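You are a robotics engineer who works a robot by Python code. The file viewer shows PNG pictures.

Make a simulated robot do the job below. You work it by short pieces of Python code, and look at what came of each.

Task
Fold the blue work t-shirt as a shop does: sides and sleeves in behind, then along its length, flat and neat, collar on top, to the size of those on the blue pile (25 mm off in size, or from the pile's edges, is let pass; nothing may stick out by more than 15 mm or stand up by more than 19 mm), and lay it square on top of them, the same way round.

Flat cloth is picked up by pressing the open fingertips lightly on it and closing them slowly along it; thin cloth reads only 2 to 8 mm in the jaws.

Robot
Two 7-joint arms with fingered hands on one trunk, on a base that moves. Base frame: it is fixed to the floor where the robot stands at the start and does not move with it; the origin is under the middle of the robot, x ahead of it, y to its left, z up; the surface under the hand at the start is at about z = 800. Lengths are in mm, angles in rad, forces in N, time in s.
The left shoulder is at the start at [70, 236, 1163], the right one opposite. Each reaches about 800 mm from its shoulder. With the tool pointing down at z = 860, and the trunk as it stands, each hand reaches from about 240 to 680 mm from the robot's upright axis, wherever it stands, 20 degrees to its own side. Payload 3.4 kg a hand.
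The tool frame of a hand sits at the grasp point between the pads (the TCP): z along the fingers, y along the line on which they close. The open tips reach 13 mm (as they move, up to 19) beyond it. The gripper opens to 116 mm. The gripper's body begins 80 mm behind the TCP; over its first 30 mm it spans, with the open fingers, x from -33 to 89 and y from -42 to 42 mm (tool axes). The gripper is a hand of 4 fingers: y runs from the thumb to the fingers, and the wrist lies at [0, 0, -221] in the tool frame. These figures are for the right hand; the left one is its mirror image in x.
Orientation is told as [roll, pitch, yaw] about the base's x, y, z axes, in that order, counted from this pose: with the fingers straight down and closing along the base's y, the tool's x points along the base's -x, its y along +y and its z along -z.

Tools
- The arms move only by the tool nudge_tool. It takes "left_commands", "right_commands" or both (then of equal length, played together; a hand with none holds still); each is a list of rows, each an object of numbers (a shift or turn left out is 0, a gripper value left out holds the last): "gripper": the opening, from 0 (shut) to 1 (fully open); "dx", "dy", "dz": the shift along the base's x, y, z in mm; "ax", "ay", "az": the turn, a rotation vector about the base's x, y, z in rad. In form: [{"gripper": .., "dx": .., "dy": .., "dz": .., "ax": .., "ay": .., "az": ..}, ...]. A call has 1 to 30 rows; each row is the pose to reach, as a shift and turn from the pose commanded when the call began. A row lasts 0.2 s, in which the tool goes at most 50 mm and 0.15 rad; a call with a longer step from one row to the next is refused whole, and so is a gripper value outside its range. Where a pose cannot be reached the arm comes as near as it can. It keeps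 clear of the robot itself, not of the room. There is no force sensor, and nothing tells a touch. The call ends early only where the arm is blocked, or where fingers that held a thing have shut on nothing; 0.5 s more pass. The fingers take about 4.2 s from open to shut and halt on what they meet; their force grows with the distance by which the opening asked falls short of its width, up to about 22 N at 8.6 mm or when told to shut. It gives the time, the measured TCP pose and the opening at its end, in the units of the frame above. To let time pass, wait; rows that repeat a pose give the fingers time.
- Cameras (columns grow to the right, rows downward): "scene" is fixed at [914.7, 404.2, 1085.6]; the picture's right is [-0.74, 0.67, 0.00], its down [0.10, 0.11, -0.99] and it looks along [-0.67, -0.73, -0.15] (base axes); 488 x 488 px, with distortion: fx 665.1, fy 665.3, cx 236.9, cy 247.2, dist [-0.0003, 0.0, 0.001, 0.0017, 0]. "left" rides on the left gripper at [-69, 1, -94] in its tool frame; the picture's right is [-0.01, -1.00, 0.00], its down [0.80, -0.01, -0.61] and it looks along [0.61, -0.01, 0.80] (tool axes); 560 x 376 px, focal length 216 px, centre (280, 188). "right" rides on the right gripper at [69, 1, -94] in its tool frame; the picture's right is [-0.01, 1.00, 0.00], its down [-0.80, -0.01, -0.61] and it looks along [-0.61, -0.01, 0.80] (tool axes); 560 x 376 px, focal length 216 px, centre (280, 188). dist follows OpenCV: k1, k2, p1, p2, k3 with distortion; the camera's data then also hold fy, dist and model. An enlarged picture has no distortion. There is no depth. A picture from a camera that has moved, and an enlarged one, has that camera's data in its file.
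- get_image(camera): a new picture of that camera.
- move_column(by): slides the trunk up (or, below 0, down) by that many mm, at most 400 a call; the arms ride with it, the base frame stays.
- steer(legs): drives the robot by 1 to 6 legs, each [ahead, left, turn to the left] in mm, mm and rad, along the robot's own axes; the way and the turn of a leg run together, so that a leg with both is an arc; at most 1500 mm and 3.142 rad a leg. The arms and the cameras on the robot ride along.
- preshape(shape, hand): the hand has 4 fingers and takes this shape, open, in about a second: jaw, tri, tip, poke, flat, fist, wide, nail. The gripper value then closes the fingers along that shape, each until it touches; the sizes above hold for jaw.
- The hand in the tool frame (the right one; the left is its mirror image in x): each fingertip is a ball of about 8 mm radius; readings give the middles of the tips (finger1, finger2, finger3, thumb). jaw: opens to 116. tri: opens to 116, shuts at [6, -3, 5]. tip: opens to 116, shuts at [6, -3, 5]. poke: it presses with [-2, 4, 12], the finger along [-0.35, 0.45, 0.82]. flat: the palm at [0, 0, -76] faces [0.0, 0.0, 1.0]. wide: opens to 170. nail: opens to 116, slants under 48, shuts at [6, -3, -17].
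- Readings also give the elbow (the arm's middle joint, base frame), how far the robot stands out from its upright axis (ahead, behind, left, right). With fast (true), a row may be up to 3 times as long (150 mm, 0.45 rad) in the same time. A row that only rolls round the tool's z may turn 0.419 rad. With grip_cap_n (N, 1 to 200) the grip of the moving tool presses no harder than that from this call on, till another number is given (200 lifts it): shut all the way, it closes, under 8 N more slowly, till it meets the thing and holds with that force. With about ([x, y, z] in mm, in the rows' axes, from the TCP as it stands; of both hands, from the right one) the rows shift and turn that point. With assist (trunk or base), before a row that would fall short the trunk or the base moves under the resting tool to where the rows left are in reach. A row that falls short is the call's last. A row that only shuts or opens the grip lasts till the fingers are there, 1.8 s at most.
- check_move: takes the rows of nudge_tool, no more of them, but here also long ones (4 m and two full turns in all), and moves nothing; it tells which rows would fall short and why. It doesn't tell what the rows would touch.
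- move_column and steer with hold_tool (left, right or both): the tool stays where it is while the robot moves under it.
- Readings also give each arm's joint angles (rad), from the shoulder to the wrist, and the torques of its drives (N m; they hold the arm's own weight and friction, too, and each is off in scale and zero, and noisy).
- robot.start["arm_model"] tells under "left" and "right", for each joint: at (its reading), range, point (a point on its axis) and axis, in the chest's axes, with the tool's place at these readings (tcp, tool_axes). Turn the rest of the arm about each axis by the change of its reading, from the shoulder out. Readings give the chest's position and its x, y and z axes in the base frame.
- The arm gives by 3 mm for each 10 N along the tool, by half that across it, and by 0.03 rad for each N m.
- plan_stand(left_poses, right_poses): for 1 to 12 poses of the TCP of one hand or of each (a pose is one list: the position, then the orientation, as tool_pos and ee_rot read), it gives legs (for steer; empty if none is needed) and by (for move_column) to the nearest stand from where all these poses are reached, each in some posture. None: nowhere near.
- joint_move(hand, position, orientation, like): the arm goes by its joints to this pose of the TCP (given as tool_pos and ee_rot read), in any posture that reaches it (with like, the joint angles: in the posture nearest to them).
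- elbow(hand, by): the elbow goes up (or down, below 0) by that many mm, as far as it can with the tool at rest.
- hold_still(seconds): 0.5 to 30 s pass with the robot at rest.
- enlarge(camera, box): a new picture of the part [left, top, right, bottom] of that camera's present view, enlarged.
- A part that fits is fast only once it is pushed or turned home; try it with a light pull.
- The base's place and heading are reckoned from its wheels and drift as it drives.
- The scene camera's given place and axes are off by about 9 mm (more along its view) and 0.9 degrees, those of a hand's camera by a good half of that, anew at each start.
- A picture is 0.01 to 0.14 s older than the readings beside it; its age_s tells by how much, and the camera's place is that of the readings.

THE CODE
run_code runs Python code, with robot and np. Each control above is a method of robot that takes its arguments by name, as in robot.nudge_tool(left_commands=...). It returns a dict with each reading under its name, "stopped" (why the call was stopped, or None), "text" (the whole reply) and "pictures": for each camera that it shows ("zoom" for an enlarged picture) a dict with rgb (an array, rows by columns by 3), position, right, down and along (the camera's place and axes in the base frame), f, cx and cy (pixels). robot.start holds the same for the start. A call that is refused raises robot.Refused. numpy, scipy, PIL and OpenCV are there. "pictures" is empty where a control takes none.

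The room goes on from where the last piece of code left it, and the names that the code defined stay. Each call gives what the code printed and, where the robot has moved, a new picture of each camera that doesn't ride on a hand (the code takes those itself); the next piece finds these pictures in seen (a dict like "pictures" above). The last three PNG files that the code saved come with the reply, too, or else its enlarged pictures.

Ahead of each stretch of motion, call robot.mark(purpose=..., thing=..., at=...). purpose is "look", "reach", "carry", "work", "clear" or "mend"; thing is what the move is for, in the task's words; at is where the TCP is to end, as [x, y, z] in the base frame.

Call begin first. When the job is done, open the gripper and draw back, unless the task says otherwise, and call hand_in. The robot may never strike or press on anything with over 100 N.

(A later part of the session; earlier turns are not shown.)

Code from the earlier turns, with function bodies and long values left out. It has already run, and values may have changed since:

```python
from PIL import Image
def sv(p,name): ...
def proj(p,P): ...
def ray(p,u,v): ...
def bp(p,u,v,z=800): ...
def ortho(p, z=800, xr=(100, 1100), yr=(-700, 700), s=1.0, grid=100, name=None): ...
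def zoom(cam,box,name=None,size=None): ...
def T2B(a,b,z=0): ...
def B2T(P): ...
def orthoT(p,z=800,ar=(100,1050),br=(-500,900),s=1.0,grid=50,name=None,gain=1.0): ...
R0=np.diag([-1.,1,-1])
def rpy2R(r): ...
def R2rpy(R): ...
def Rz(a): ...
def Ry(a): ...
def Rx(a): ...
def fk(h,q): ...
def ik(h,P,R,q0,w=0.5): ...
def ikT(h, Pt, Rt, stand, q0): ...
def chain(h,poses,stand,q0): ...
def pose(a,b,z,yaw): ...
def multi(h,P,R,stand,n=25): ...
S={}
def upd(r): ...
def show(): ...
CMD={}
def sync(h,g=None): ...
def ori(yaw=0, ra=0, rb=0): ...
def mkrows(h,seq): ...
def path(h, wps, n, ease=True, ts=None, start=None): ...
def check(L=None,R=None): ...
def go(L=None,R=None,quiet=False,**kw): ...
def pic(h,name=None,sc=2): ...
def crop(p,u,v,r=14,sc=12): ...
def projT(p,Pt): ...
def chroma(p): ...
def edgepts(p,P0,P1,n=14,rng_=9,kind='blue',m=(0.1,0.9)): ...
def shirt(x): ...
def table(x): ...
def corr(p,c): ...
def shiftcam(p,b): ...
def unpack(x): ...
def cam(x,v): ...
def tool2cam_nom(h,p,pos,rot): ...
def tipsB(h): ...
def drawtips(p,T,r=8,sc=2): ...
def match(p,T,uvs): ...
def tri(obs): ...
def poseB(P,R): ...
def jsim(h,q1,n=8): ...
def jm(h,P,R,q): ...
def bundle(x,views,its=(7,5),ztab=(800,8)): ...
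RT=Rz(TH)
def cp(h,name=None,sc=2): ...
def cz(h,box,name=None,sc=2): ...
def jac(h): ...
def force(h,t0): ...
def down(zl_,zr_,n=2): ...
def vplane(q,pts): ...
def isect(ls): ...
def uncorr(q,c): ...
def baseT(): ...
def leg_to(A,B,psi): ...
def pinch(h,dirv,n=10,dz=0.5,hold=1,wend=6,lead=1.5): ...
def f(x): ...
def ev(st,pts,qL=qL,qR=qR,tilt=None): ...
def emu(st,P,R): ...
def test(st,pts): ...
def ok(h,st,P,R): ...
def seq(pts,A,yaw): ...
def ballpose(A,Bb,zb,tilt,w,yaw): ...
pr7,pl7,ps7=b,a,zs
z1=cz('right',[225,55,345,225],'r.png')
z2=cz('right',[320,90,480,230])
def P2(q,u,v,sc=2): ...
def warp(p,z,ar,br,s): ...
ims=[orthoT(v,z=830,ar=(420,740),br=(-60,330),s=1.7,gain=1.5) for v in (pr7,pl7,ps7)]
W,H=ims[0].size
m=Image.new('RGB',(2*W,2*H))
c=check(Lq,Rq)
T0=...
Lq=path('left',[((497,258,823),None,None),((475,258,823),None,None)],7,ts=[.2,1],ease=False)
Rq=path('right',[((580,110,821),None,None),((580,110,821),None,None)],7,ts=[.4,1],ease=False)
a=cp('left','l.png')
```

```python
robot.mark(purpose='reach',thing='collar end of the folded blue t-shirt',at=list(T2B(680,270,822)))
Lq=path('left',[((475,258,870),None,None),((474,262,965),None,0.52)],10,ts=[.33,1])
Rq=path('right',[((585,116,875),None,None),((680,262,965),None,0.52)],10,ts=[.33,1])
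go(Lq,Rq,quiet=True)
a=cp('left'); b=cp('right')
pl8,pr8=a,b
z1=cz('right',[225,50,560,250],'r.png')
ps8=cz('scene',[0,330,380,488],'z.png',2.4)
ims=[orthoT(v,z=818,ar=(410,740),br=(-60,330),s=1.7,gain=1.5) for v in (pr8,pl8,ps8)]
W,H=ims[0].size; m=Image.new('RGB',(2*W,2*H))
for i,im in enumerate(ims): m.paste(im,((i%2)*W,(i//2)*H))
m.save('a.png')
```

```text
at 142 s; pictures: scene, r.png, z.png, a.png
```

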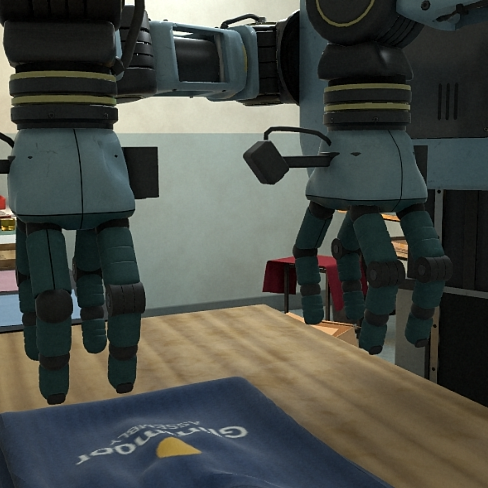

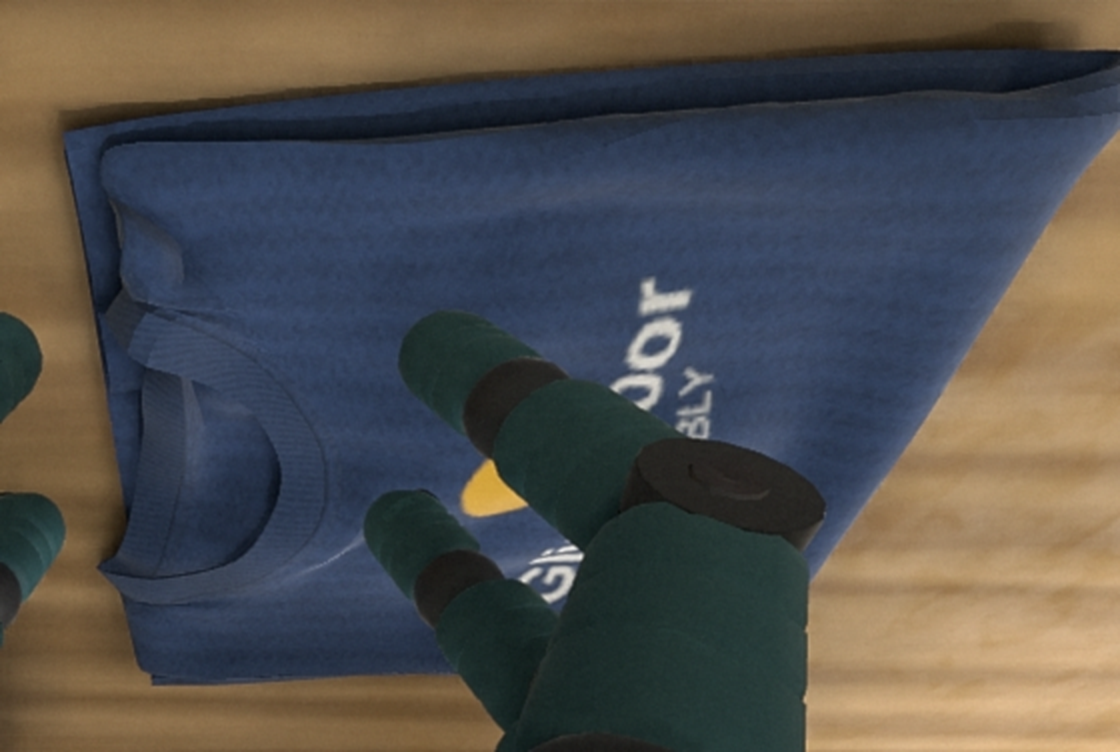

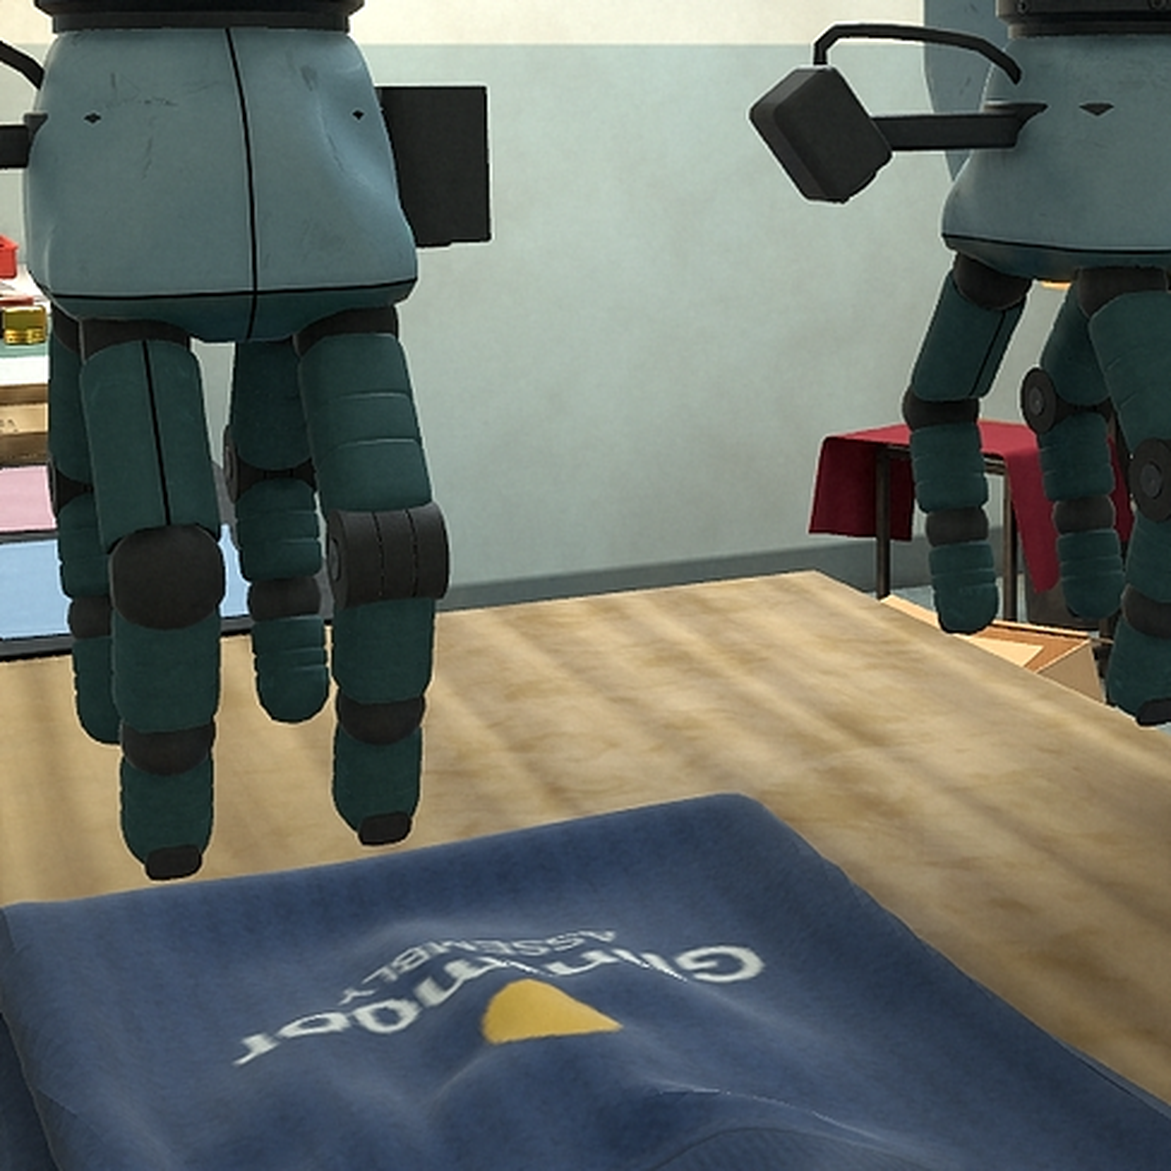

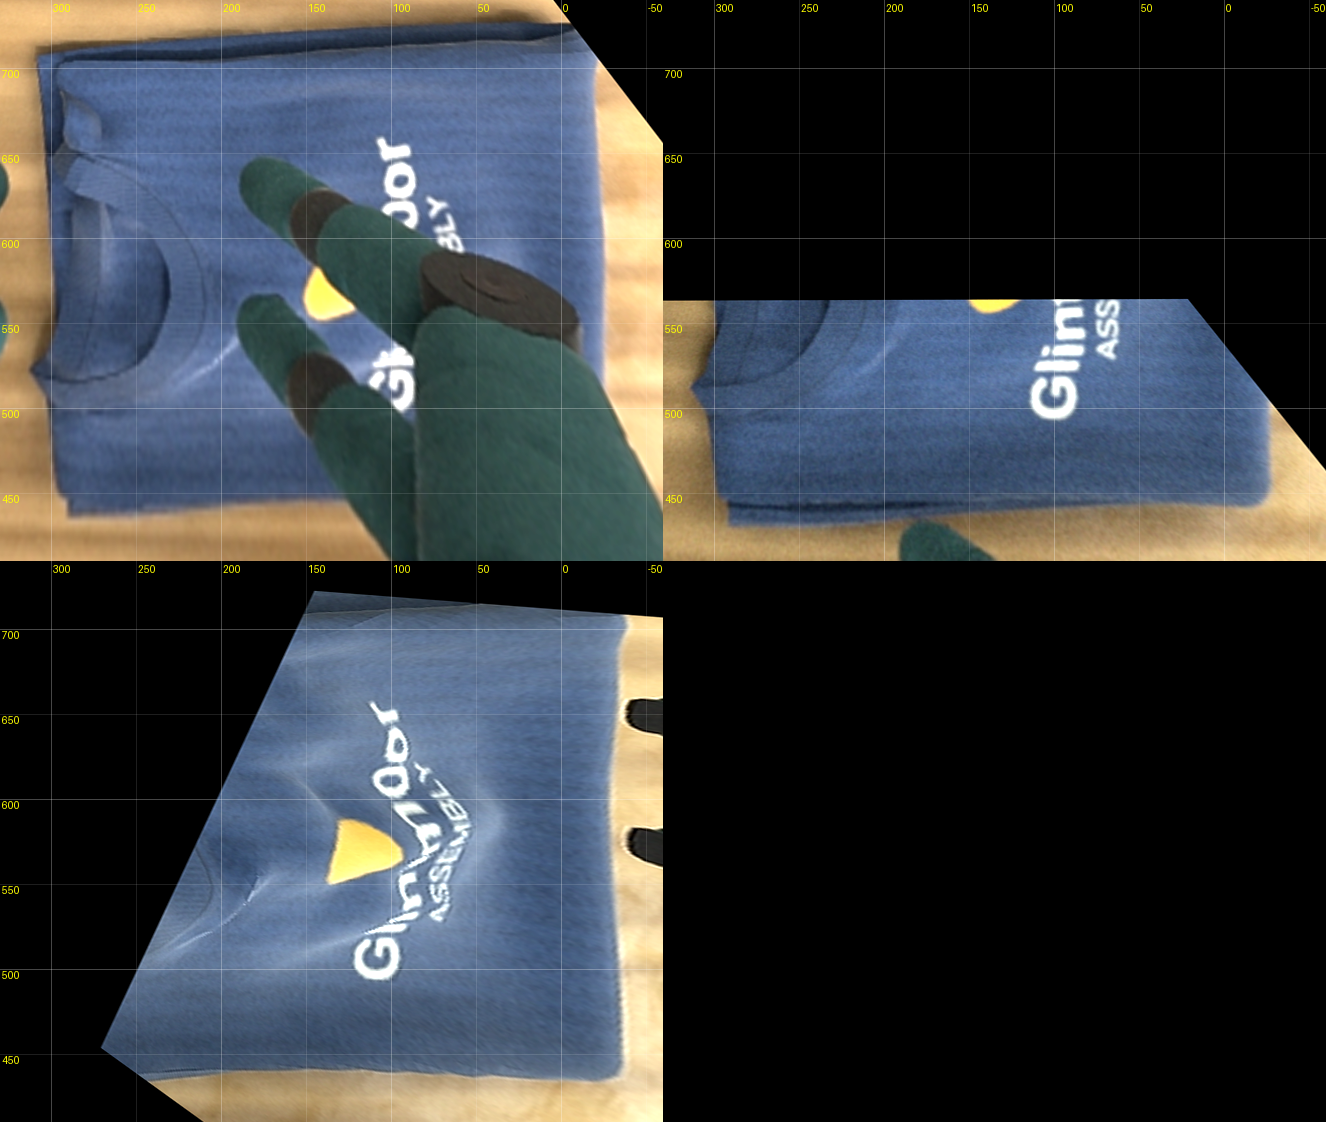

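```python
def ev2(st,pts):
    qL=np.array(S['left_joint angles']); qR=np.array(S['right_joint angles'])
    W=lambda p: np.round(Rz(st[2])@p+[st[0],st[1],st[3]])
    for (An,Af,B,z,ra) in pts:
        qL,eL=ikT('left',(An,B,z),ori(0,ra),st,qL); qR,eR=ikT('right',(Af,B,z),ori(np.pi,ra),st,qR)
        s_,w_=fk('left',qL)[2][1],fk('left',qL)[2][5]; d=np.linalg.norm(w_-s_)
        x=(d*d+275**2-305**2)/(2*d); r=np.sqrt(max(275**2-x*x,0)); u=Rz(st[2])@(w_-s_)/d
        worst=(W(s_)+u*x)[1]+r*np.sqrt(1-u[1]**2)
        print((An,B,z,ra),'L',round(eL),np.round(qL,1),'worst elbow B',round(worst),'| R',round(eR),np.round(qR,1))
def chk(st,pts):
    return check([emu(st,(An,B,z),ori(0,ra))+(0.5,) for An,Af,B,z,ra in pts],[emu(st,(Af,B,z),ori(np.pi,ra))+(0.5,) for An,Af,B,z,ra in pts])
s2=(125,160,0.9,1200); p2=[(474,680,262,965,0),(471,669,270,816,-0.135),(471,669,246,816,-0.3),(465,663,250,950,-0.25),(445,643,215,1100,-0.2)]
s3=(50,320,0.9,1200); p3=[(370,568,375,1100,-0.2),(370,568,490,1085,-0.2),(370,568,600,970,-0.1),(370,568,660,875,-0.05),(370,568,760,900,0.5)]
ev2(s2,p2); chk(s2,p2); ev2(s3,p3); c=chk(s3,p3)
```

```text
(474, 262, 965, 0) L 10 [ 1.5 -0.4 -1.6  1.3 -1.6  1.5 -0.8] worst elbow B 473 | R 0 [ 1.5  1.4 -1.5  1.9 -1.6  1.5 -0.1]
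(471, 270, 816, -0.135) L 0 [ 1.2 -0.4 -1.8  1.1 -1.7  1.3 -0.9] worst elbow B 461 | R 0 [ 1.2  1.1 -1.7  1.7 -1.8  1.3 -0.1]
(471, 246, 816, -0.3) L 0 [ 1.1 -0.3 -1.7  1.1 -1.7  1.2 -1. ] worst elbow B 465 | R 0 [ 1.2  1.1 -1.7  1.6 -1.8  1.5 -0.1]
(465, 250, 950, -0.25) L 0 [ 1.4 -0.3 -1.5  1.4 -1.6  1.4 -0.8] worst elbow B 491 | R 0 [ 1.5  1.2 -1.5  1.9 -1.6  1.7 -0. ]
(445, 215, 1100, -0.2) L 0 [ 1.8 -0.4 -1.4  1.3 -1.2  1.6 -0.7] worst elbow B 467 | R 0 [ 2.2  1.3 -1.9  2.  -1.3  2.  -0. ]
left hand would fall short: row 1 (row 1: joint 2 at its end (1 is at the shoulder); short by 6.0 mm and 0.017 rad; no clear posture reaches the last pose from here; it does with the base -71.0 mm ahead and -71.0 to the left and the trunk moved by -150.0; with assist the robot looks for a place from which the rows are in reach)
left fingertips at the last pose, as now bent (base frame): [[488.0, -218.0, 1085.0], [462.0, -191.0, 1085.0], [408.0, -242.0, 1100.0], [434.0, -269.0, 1100.0]]
right fingertips at the last pose, as now bent (base frame): [[569.0, -414.0, 1100.0], [544.0, -385.0, 1100.0], [598.0, -335.0, 1085.0], [623.0, -363.0, 1085.0]]
(370, 375, 1100, -0.2) L 0 [ 1.8 -0.4 -1.4  1.3 -1.2  1.6 -0.7] worst elbow B 627 | R 0 [ 2.2  1.3 -1.9  2.  -1.3  2.  -0. ]
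(370, 490, 1085, -0.2) L 0 [ 1.7 -0.1 -1.4  1.4 -1.3  1.6 -0.9] worst elbow B 694 | R 0 [ 2.1  0.9 -1.9  1.7 -1.3  1.8  0. ]
(370, 600, 970, -0.1) L 0 [ 1.6  0.1 -1.6  1.4 -1.4  1.5 -1.1] worst elbow B 731 | R 0 [ 1.8  0.6 -1.9  1.3 -1.3  1.5 -0. ]
(370, 660, 875, -0.05) L 0 [ 1.5  0.1 -1.8  1.3 -1.6  1.3 -1.3] worst elbow B 733 | R 0 [ 1.5  0.4 -1.9  0.9 -1.4  1.3 -0.1]
(370, 760, 900, 0.5) L 0 [ 1.6  0.  -2.   1.3 -1.9  1.4 -1.1] worst elbow B 730 | R 0 [ 1.5  0.5 -1.8  1.1 -1.4  0.8 -0.1]
every row is in reach
left fingertips at the last pose, as now bent (base frame): [[768.0, 45.0, 911.0], [742.0, 72.0, 911.0], [694.0, 27.0, 875.0], [720.0, -1.0, 875.0]]
right fingertips at the last pose, as now bent (base frame): [[855.0, -145.0, 875.0], [830.0, -117.0, 875.0], [878.0, -72.0, 911.0], [904.0, -100.0, 911.0]]
at 142 s; pictures: scene
```

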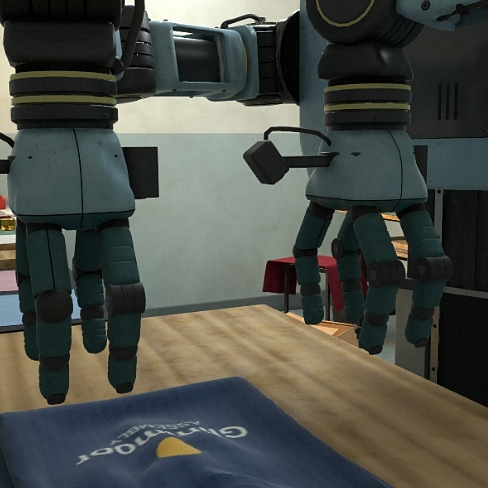

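```python
s2=(130,112,0.85,1200); s3=(50,305,0.85,1200)
p2[-1]=(450,648,190,1100,-0.2)
ev2(s2,p2); c2=chk(s2,p2); ev2(s3,p3); c3=chk(s3,p3)
if 'every row is in reach' in c2['text'] and 'every row is in reach' in c3['text']:
    lg=leg_to(*s2[:3]); print(lg)
    robot.mark(purpose='reach',thing='collar end of the folded blue t-shirt',at=list(T2B(669,275,818)))
    upd(robot.steer(legs=[lg],hold_tool='both')); sync('left'); sync('right'); show()
    a=cp('left'); b=cp('right'); pl9,pr9=a,b
    orthoT(b,z=812,ar=(400,760),br=(-60,480),s=2,name='or.png',gain=1.4)
    orthoT(a,z=850,ar=(200,600),br=(200,700),s=2,name='ol.png',gain=1.4)
```

```text
(474, 262, 965, 0) L 0 [ 1.6 -0.2 -1.6  1.4 -1.5  1.5 -0.8] worst elbow B 454 | R 0 [ 1.4  1.1 -1.5  1.8 -1.6  1.6 -0.1]
(471, 270, 816, -0.135) L 0 [ 1.3 -0.2 -1.8  1.3 -1.6  1.2 -0.9] worst elbow B 456 | R 0 [ 1.2  0.9 -1.6  1.5 -1.8  1.4 -0.1]
(471, 246, 816, -0.3) L 0 [ 1.2 -0.2 -1.8  1.2 -1.6  1.2 -1. ] worst elbow B 459 | R 0 [ 1.2  0.8 -1.7  1.4 -1.8  1.5 -0.1]
(465, 250, 950, -0.25) L 0 [ 1.5 -0.1 -1.6  1.5 -1.5  1.4 -0.9] worst elbow B 483 | R 0 [ 1.5  1.  -1.5  1.7 -1.6  1.8 -0. ]
(450, 190, 1100, -0.2) L 0 [ 1.8 -0.3 -1.4  1.4 -1.3  1.6 -0.7] worst elbow B 443 | R 0 [ 2.   1.2 -1.7  1.9 -1.3  2.  -0. ]
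every row is in reach
left fingertips at the last pose, as now bent (base frame): [[513.0, -187.0, 1085.0], [485.0, -160.0, 1085.0], [434.0, -214.0, 1100.0], [461.0, -240.0, 1100.0]]
right fingertips at the last pose, as now bent (base frame): [[604.0, -378.0, 1100.0], [577.0, -351.0, 1100.0], [628.0, -298.0, 1085.0], [655.0, -324.0, 1085.0]]
(370, 375, 1100, -0.2) L 0 [ 1.8 -0.3 -1.4  1.4 -1.2  1.6 -0.7] worst elbow B 631 | R 0 [ 2.   1.2 -1.7  1.9 -1.3  2.  -0. ]
(370, 490, 1085, -0.2) L 0 [ 1.7  0.  -1.4  1.5 -1.3  1.6 -0.9] worst elbow B 696 | R 0 [ 1.9  0.8 -1.7  1.5 -1.4  1.9 -0. ]
(370, 600, 970, -0.1) L 0 [ 1.6  0.2 -1.6  1.5 -1.5  1.5 -1.1] worst elbow B 731 | R 0 [ 1.7  0.5 -1.8  1.2 -1.5  1.6 -0.1]
(370, 660, 875, -0.05) L 0 [ 1.5  0.2 -1.7  1.3 -1.6  1.3 -1.3] worst elbow B 733 | R 0 [ 1.4  0.2 -1.8  0.7 -1.5  1.4 -0.2]
(370, 760, 900, 0.5) L 0 [ 1.6  0.1 -1.9  1.4 -1.9  1.4 -1.1] worst elbow B 730 | R 0 [ 1.4  0.3 -1.6  0.8 -1.5  0.9 -0.2]
every row is in reach
left fingertips at the last pose, as now bent (base frame): [[774.0, 84.0, 911.0], [747.0, 111.0, 911.0], [701.0, 63.0, 875.0], [728.0, 36.0, 875.0]]
right fingertips at the last pose, as now bent (base frame): [[870.0, -101.0, 875.0], [844.0, -74.0, 875.0], [889.0, -26.0, 911.0], [917.0, -53.0, 911.0]]
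[0.7619029091126499, 105.87641178512774, 0.44649999999999995]
left T [472.9 265.3 965.2] rot [-0.003 -0.002  0.014] w 59.7 q [ 1.61 -0.23 -1.64  1.4  -1.52  1.5  -0.79]
   tips [[-18.8, 37.4, 5.4], [18.5, 38.2, 4.7], [19.1, -37.0, 5.1], [-19.3, -38.7, 5.2]] tq [7.97, 0.77, 8.36, 0.08, -0.15, -0.07, 0.12]
right T [678.8 267.7 964.6] rot [-0.004 -0.002  3.15 ] w 60.0 q [ 1.43  1.12 -1.44  1.76 -1.63  1.58 -0.09]
   tips [[18.8, 37.1, 5.0], [-19.3, 37.1, 5.3], [-18.7, -38.9, 5.0], [18.6, -37.9, 5.1]] tq [8.36, 0.35, 6.43, 0.23, 0.04, 0.04, 0.03]
base [126.9 109.9   0. ] 0.86 chest [159.7, 64.1, 1200.2] t 146.5 stopped None out [550.0, 260.0, 300.0, 540.0]
at 147 s; pictures: scene, or.png, ol.png
```

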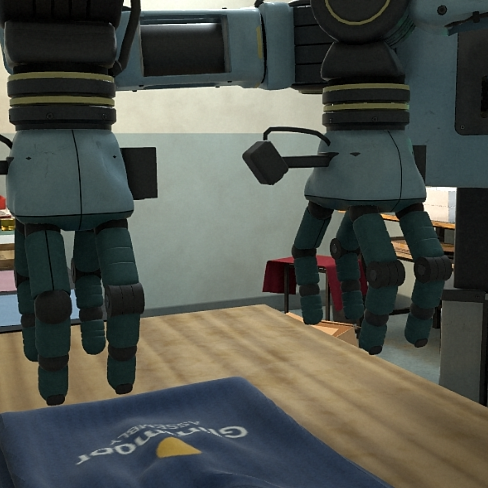

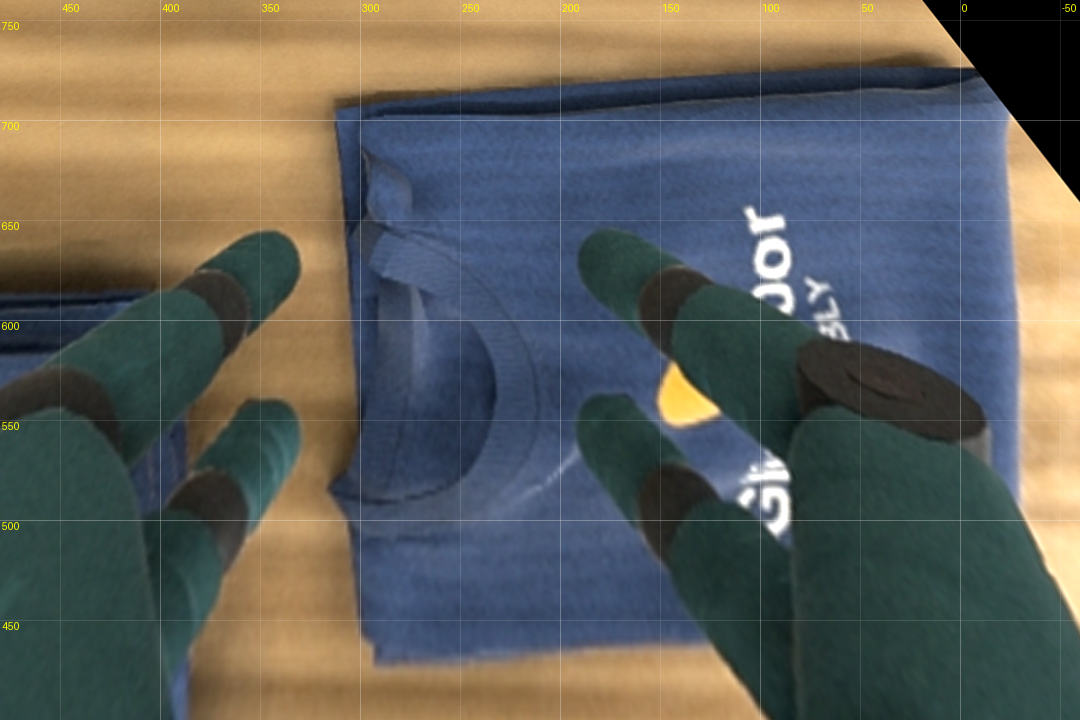

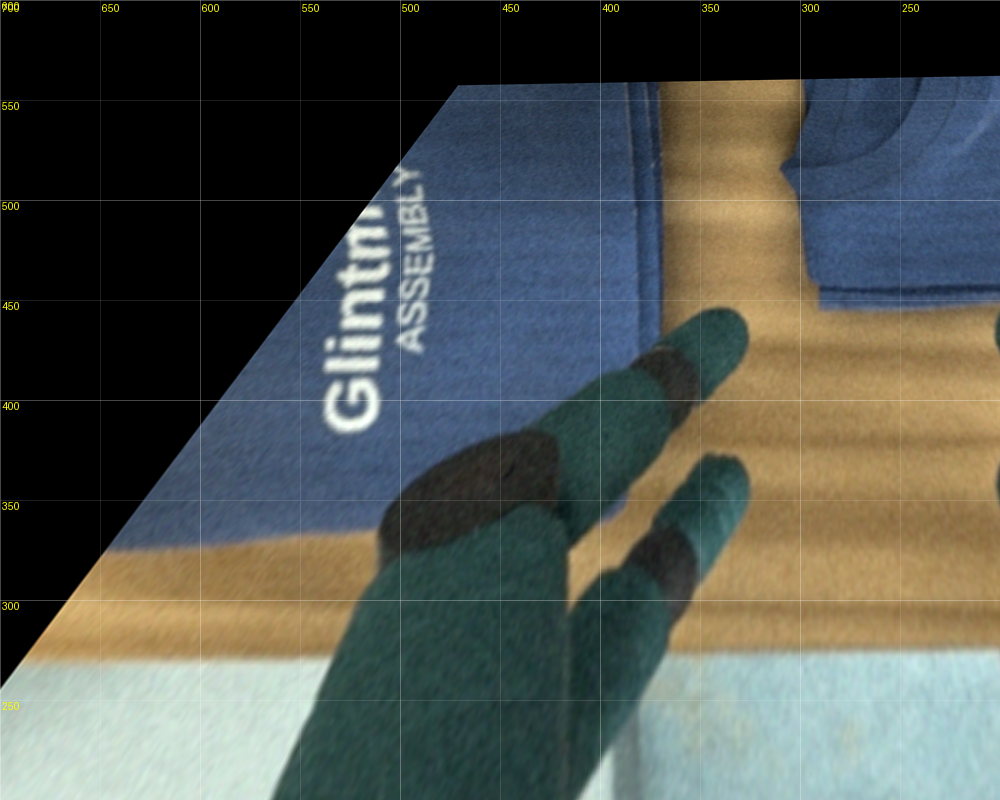

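```python
PY=0.06
def oriP(yaw,tilt,py=PY): return Rz(py)@Rx(tilt)@Rz(yaw)@R0
g=62/116
Lq=path('left',[((469,272,870),oriP(0,-0.135),g),((468,273,832),None,None)],8,ts=[.68,1])
Rq=path('right',[((670,280,870),oriP(np.pi,-0.135),g),((668,281,832),None,None)],8,ts=[.68,1])
c=check(Lq,Rq)
if 'every row is in reach' in c['text']:
    go(Lq,Rq)
    a=cp('left','l.png'); b=cp('right','r.png')
```

```text
every row is in reach
left fingertips at the last pose, as now bent (base frame): [[557.0, 144.0, 822.0], [521.0, 154.0, 822.0], [501.0, 81.0, 832.0], [538.0, 72.0, 832.0]]
right fingertips at the last pose, as now bent (base frame): [[730.0, 16.0, 833.0], [694.0, 27.0, 833.0], [713.0, 99.0, 822.0], [750.0, 89.0, 822.0]]
left T [466.8 274.8 832.3] rot [-0.136  0.     0.058] w 61.2 q [ 1.34 -0.17 -1.82  1.32 -1.64  1.23 -0.86]
   tips [[-19.7, 38.7, 4.4], [19.2, 39.0, 4.9], [19.1, -37.0, 5.1], [-19.3, -38.7, 5.2]] tq [8.09, -1.85, 7.88, -0.1, -0.05, -0.15, 0.13]
right T [666.8 282.4 832.8] rot [0.136 0.    3.202] w 61.6 q [ 1.24  0.9  -1.56  1.53 -1.79  1.44 -0.1 ]
   tips [[19.5, 38.2, 5.2], [-19.6, 38.8, 5.2], [-18.7, -39.1, 5.4], [19.4, -39.6, 5.5]] tq [9.1, 1.21, 6.03, 0.43, 0.04, 0.17, 0.01]
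base [127.  109.8   0. ] 0.86 chest [159.7, 64.9, 1200.2] t 149.5 stopped None out [570.0, 260.0, 300.0, 500.0]
at 149 s; pictures: scene, l.png, r.png
```

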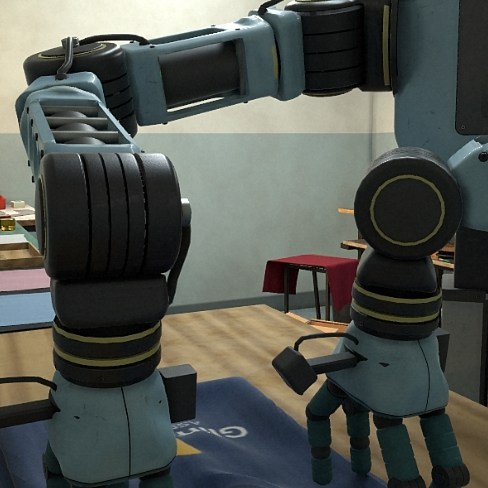

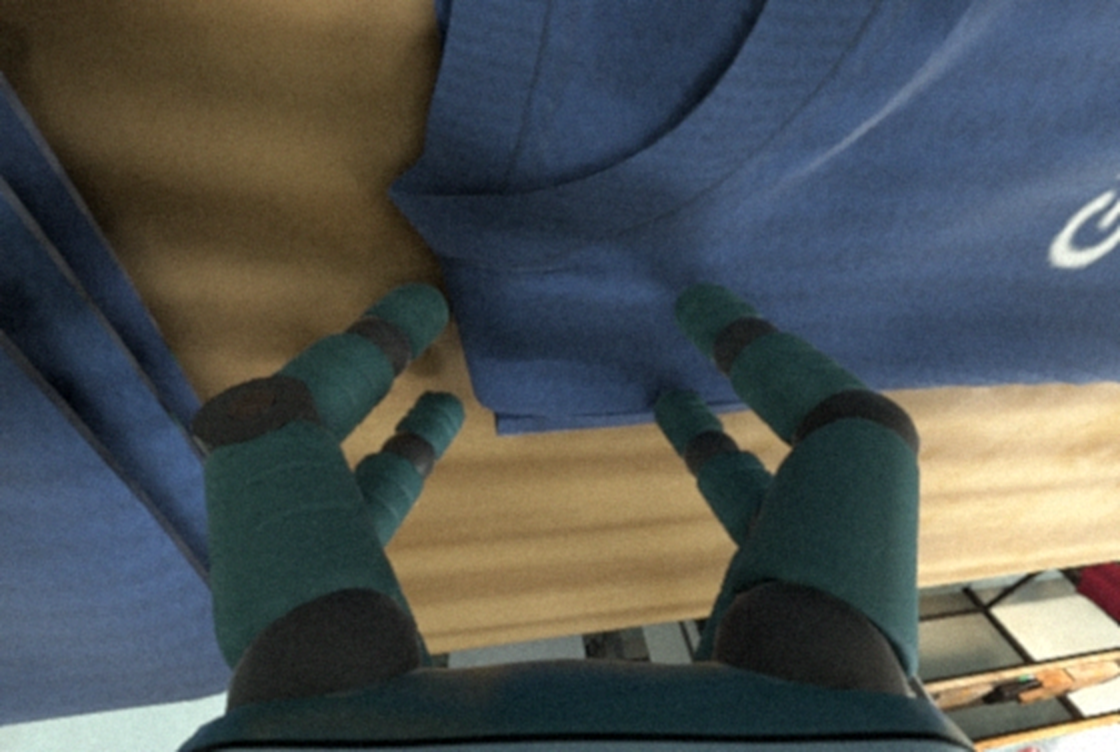

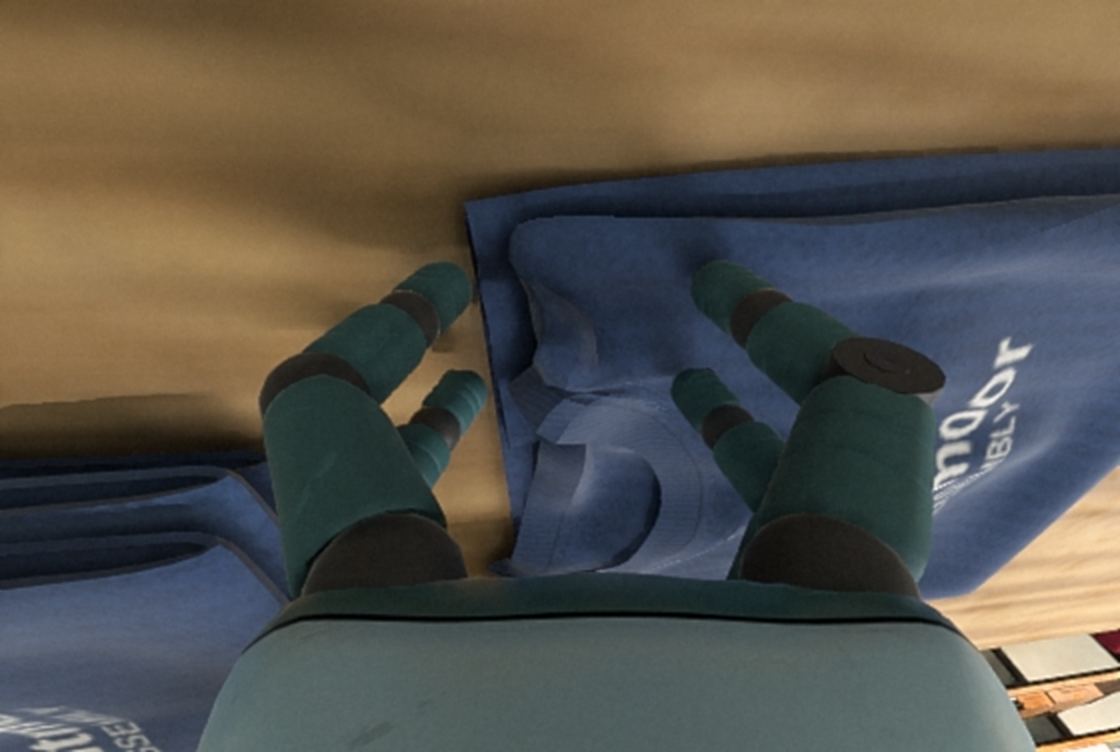

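```python
T0={h:np.array(S[h+'_joint torques']) for h in CMD}
go(path('left',[((469,270,815),None,None)],4,ease=False),path('right',[((669,279,815),None,None)],4,ease=False),quiet=True)
for h in CMD: print(h,np.round(RT.T@S[h+'_tool_pos'],1),np.round(S[h+'_ee_rot'],3),np.round(force(h,T0[h]),1),S[h+'_fingertips'])
def pinch2(h,yaw,n=15,wend=12,t1=-0.27,lead=1.5):
    c=CMD[h]; w0=c['g']*116; t0=-0.135; U=Rz(PY)
    off=lambda w,t: U@Rx(t)@np.array([0,-(w/2+8),-5.])
    inner=c['P']+off(w0,t0); out=[]
    for i in range(1,n+1):
        w=w0*(1-i/n); we=max(wend,w0*(1-(i+lead*min(1,i/2))/n))
        t=max(t1,-np.arcsin((w0+16)*np.sin(-t0)/(we+16)))
        out.append((inner-off(we,t)+[0,0,-0.8*(w0-we)/w0],oriP(yaw,t),w/116))
    return out+[out[-1]]
Lq=pinch2('left',0); Rq=pinch2('right',np.pi); print(Lq[-1][0],Rq[-1][0])
if min(S['left_tool_pos'][2],S['right_tool_pos'][2])>816:
    robot.mark(purpose='work',thing='pinch all layers at the collar end of the folded blue t-shirt',at=list(RT@Rq[-1][0]))
    go(Lq,Rq)
a=cz('left',[150,70,410,260],'l.png'); b=cz('right',[150,50,430,260],'r.png')
```

```text
left [467.3 272.  818.5] [-0.127 -0.004 -0.262] [1.7 0.2 9.3] [[-19.7, 38.7, 4.4], [18.5, 38.7, 3.7], [18.8, -38.9, 4.5], [-18.9, -38.7, 4.7]]
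right [667.2 281.  818.5] [0.129 0.002 2.88 ] [ 0.8 -0.2  5.7] [[19.5, 38.2, 5.2], [-19.6, 38.8, 5.2], [-18.7, -39.1, 5.4], [19.1, -38.9, 4.5]]
[470.469 245.552 815.734] [670.469 254.552 815.734]
left T [469.5 247.2 817.6] rot [-0.269 -0.003  0.058] w 18.6 q [ 1.26 -0.17 -1.8   1.27 -1.6   1.15 -0.94]
   tips [[-19.3, 9.2, 0.9], [19.3, 9.7, 1.7], [19.3, -12.9, 3.1], [-18.9, -14.1, 2.6]] tq [6.38, -1.91, 5.06, 1.22, 0.15, 0.22, 0.13]
right T [668.7 256.9 818.6] rot [0.27 0.   3.2 ] w 18.6 q [ 1.23  0.86 -1.6   1.47 -1.81  1.53 -0.11]
   tips [[19.2, 11.4, 2.1], [-19.8, 12.4, 3.2], [-18.8, -10.0, 1.4], [18.0, -11.9, 2.3]] tq [7.52, 1.54, 4.2, 0.2, -0.04, 0.14, -0.07]
base [127.  109.8   0. ] 0.86 chest [158.6, 65.2, 1200.3] t 154.6 stopped None out [560.0, 260.0, 300.0, 490.0]
at 156 s; pictures: scene, l.png, r.png
```

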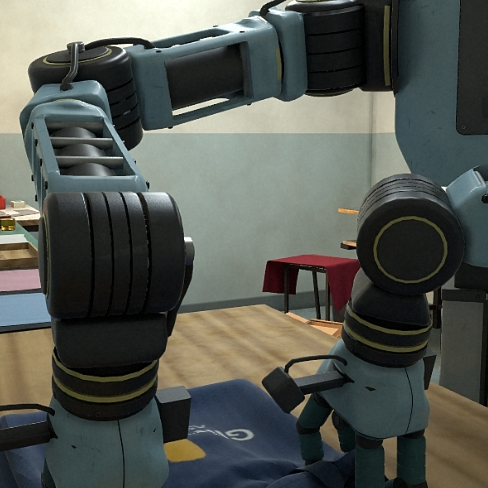

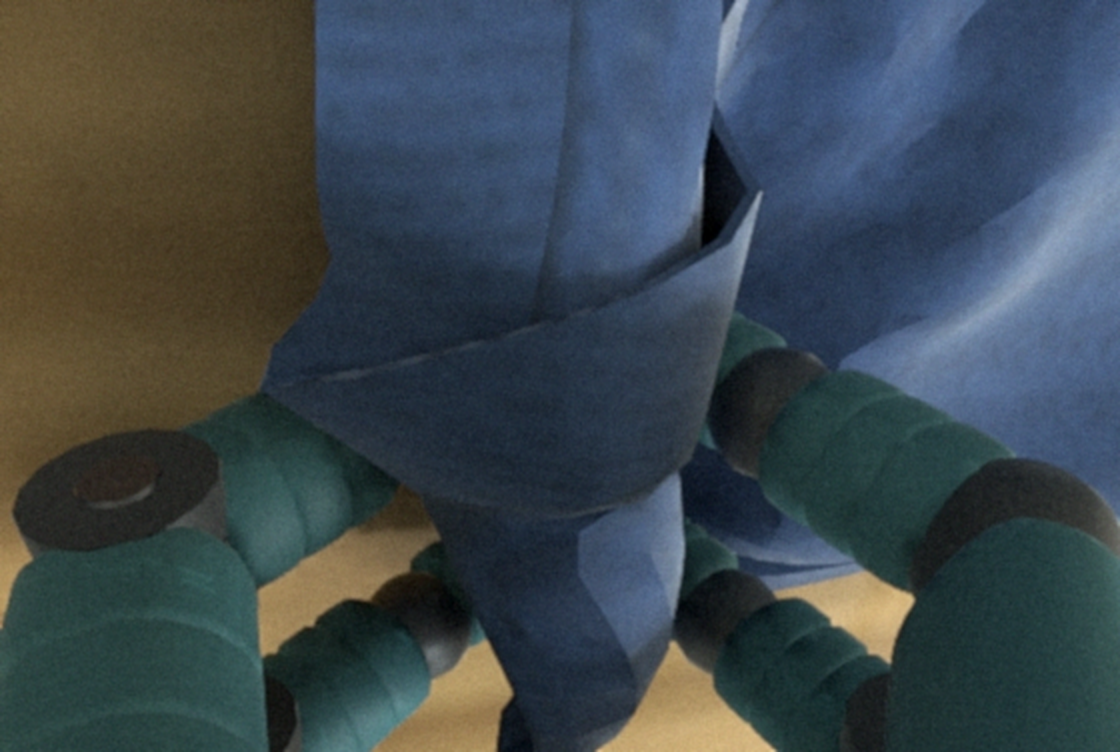

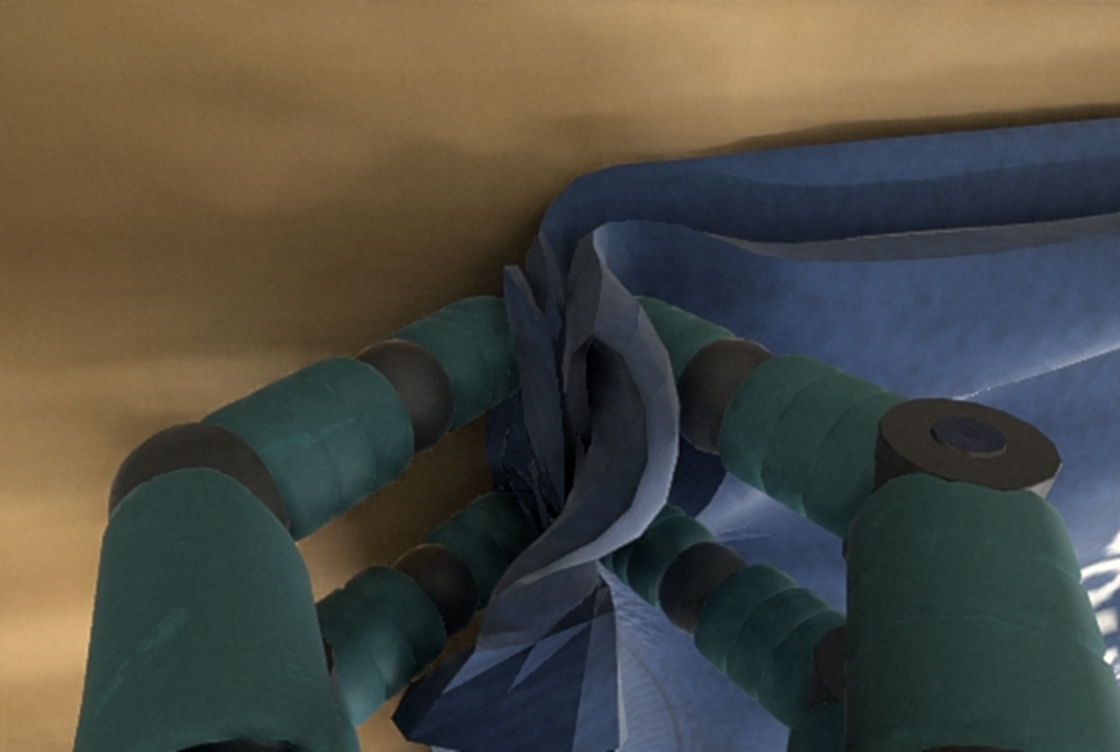

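```python
robot.mark(purpose='carry',thing='folded blue t-shirt',at=list(T2B(568,660,875)))
def pair(Ac,Bc,z,tilt,py,g=0.0,half=100.1):
    d=np.array([np.cos(py-0.015),np.sin(py-0.015),0])*half; c=np.array([Ac,Bc,z],float)
    return (c-d,oriP(0,tilt,py),g),(c+d,oriP(np.pi,tilt,py),g)
def both(wps,n,ts=None,ease=True):
    ps_=[pair(*w) for w in wps]
    if ts is None:
        P=np.array([(CMD['left']['P']+CMD['right']['P'])/2]+[w[:3] for w in wps],float); ts=np.cumsum(np.linalg.norm(np.diff(P,axis=0),axis=1)+1e-3)
    return path('left',[p[0] for p in ps_],n,ease,ts),path('right',[p[1] for p in ps_],n,ease,ts)
Lq,Rq=both([(570,246,850,-0.27,0.06),(569,236,905,-0.25,0.055)],7)
go(Lq,Rq)
a=cp('left','l.png'); b=cp('right','r.png')
```

```text
left T [468.  233.4 905.5] rot [-0.253  0.002  0.051] w 18.6 q [ 1.42 -0.16 -1.68  1.42 -1.53  1.29 -0.82]
   tips [[-19.3, 9.2, 0.9], [19.3, 9.7, 1.7], [19.3, -12.9, 3.1], [-18.9, -14.1, 2.6]] tq [8.01, -1.83, 8.59, 0.4, 0.21, -0.04, 0.05]
right T [668.1 241.6 905.9] rot [ 0.251 -0.002  3.2  ] w 18.2 q [ 1.35  1.   -1.52  1.68 -1.73  1.7  -0.09]
   tips [[19.0, 9.2, 1.9], [-19.8, 12.4, 3.2], [-19.2, -9.1, 1.4], [19.0, -11.2, 1.3]] tq [9.06, 1.66, 6.42, 0.58, 0.02, 0.34, -0.08]
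base [127.  109.8   0. ] 0.86 chest [159.7, 64.6, 1200.2] t 157.9 stopped None out [550.0, 260.0, 290.0, 520.0]
at 158 s; pictures: scene, l.png, r.png
```

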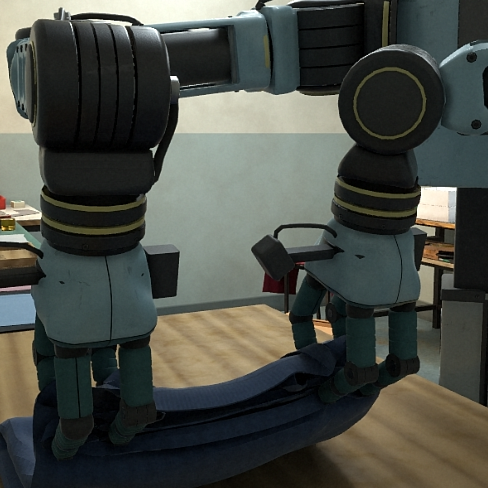

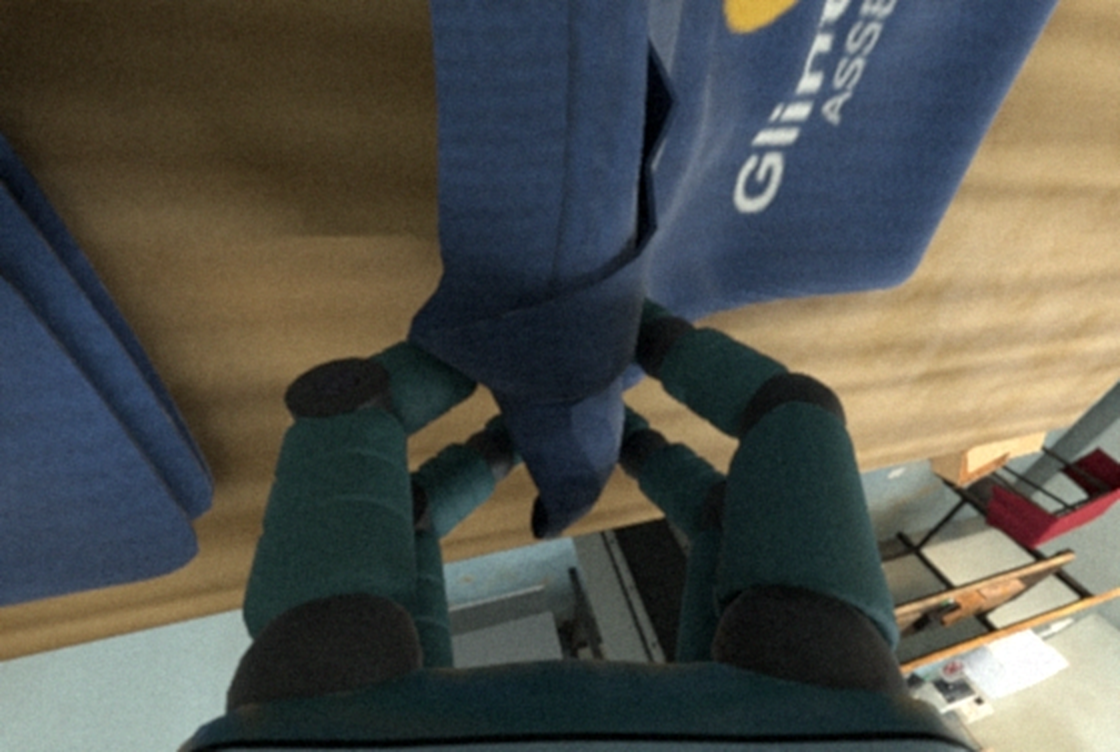

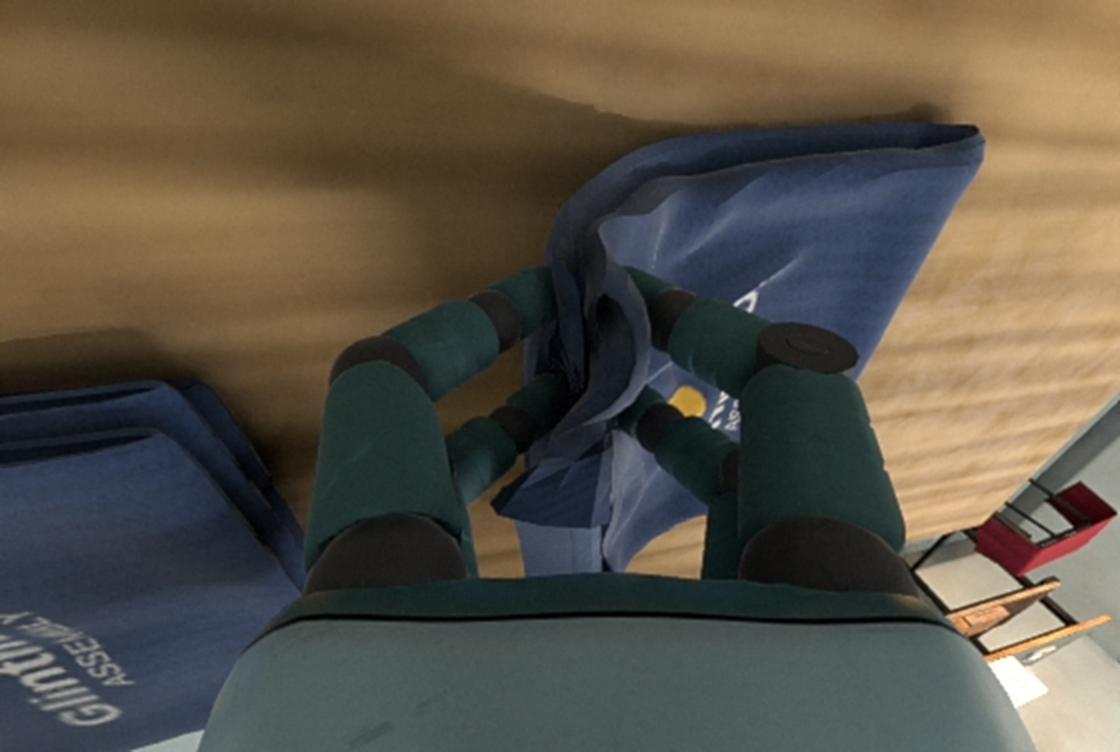

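```python
Lq,Rq=both([(562,212,1000,-0.24,0.04),(552,192,1096,-0.2,0.015)],10)
c=check(Lq,Rq)
if 'every row is in reach' in c['text']:
    r=go(Lq,Rq,quiet=True)
    if not r['stopped']:
        b0=baseT(); lg=leg_to(b0[0]-78,b0[1]+182,b0[2]); print(lg)
        upd(robot.steer(legs=[lg])); sync('left'); sync('right')
    show()
    a=cp('left','l.png'); b=cp('right','r.png'); pl10,pr10=a,b
    orthoT(b,z=850,ar=(280,680),br=(250,780),s=2,name='or.png',gain=1.4)
```

```text
every row is in reach
left fingertips at the last pose, as now bent (base frame): [[509.0, 44.0, 1093.0], [473.0, 55.0, 1092.0], [466.0, 35.0, 1096.0], [502.0, 22.0, 1096.0]]
right fingertips at the last pose, as now bent (base frame): [[694.0, -37.0, 1097.0], [656.0, -29.0, 1096.0], [663.0, -8.0, 1093.0], [700.0, -17.0, 1092.0]]
[86.94828538464108, 177.89883548992393, 0.0]
left T [ 374.3  374.8 1096.1] rot [-0.201  0.002  0.017] w 18.6 q [ 1.74 -0.26 -1.35  1.43 -1.3   1.61 -0.68]
   tips [[-19.3, 9.2, 0.9], [19.3, 9.7, 1.7], [19.3, -12.9, 3.1], [-18.9, -14.1, 2.6]] tq [6.67, 2.76, 8.67, -0.22, 0.1, -0.15, 0.02]
right T [ 574.6  374.7 1096.9] rot [ 0.201 -0.002  3.16 ] w 18.2 q [ 1.86  1.2  -1.55  1.87 -1.39  2.01 -0.03]
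   tips [[19.0, 9.2, 1.9], [-19.8, 12.4, 3.2], [-18.6, -9.7, 1.9], [19.0, -13.1, 2.0]] tq [7.37, -1.96, 6.09, -1.09, 0.06, 0.2, 0.02]
base [ 54.6 290.8   0. ] 0.867 chest [143.7, 259.8, 1201.1] t 163.1 stopped None out [490.0, 260.0, 300.0, 550.0]
at 164 s; pictures: scene, l.png, r.png, or.png
```

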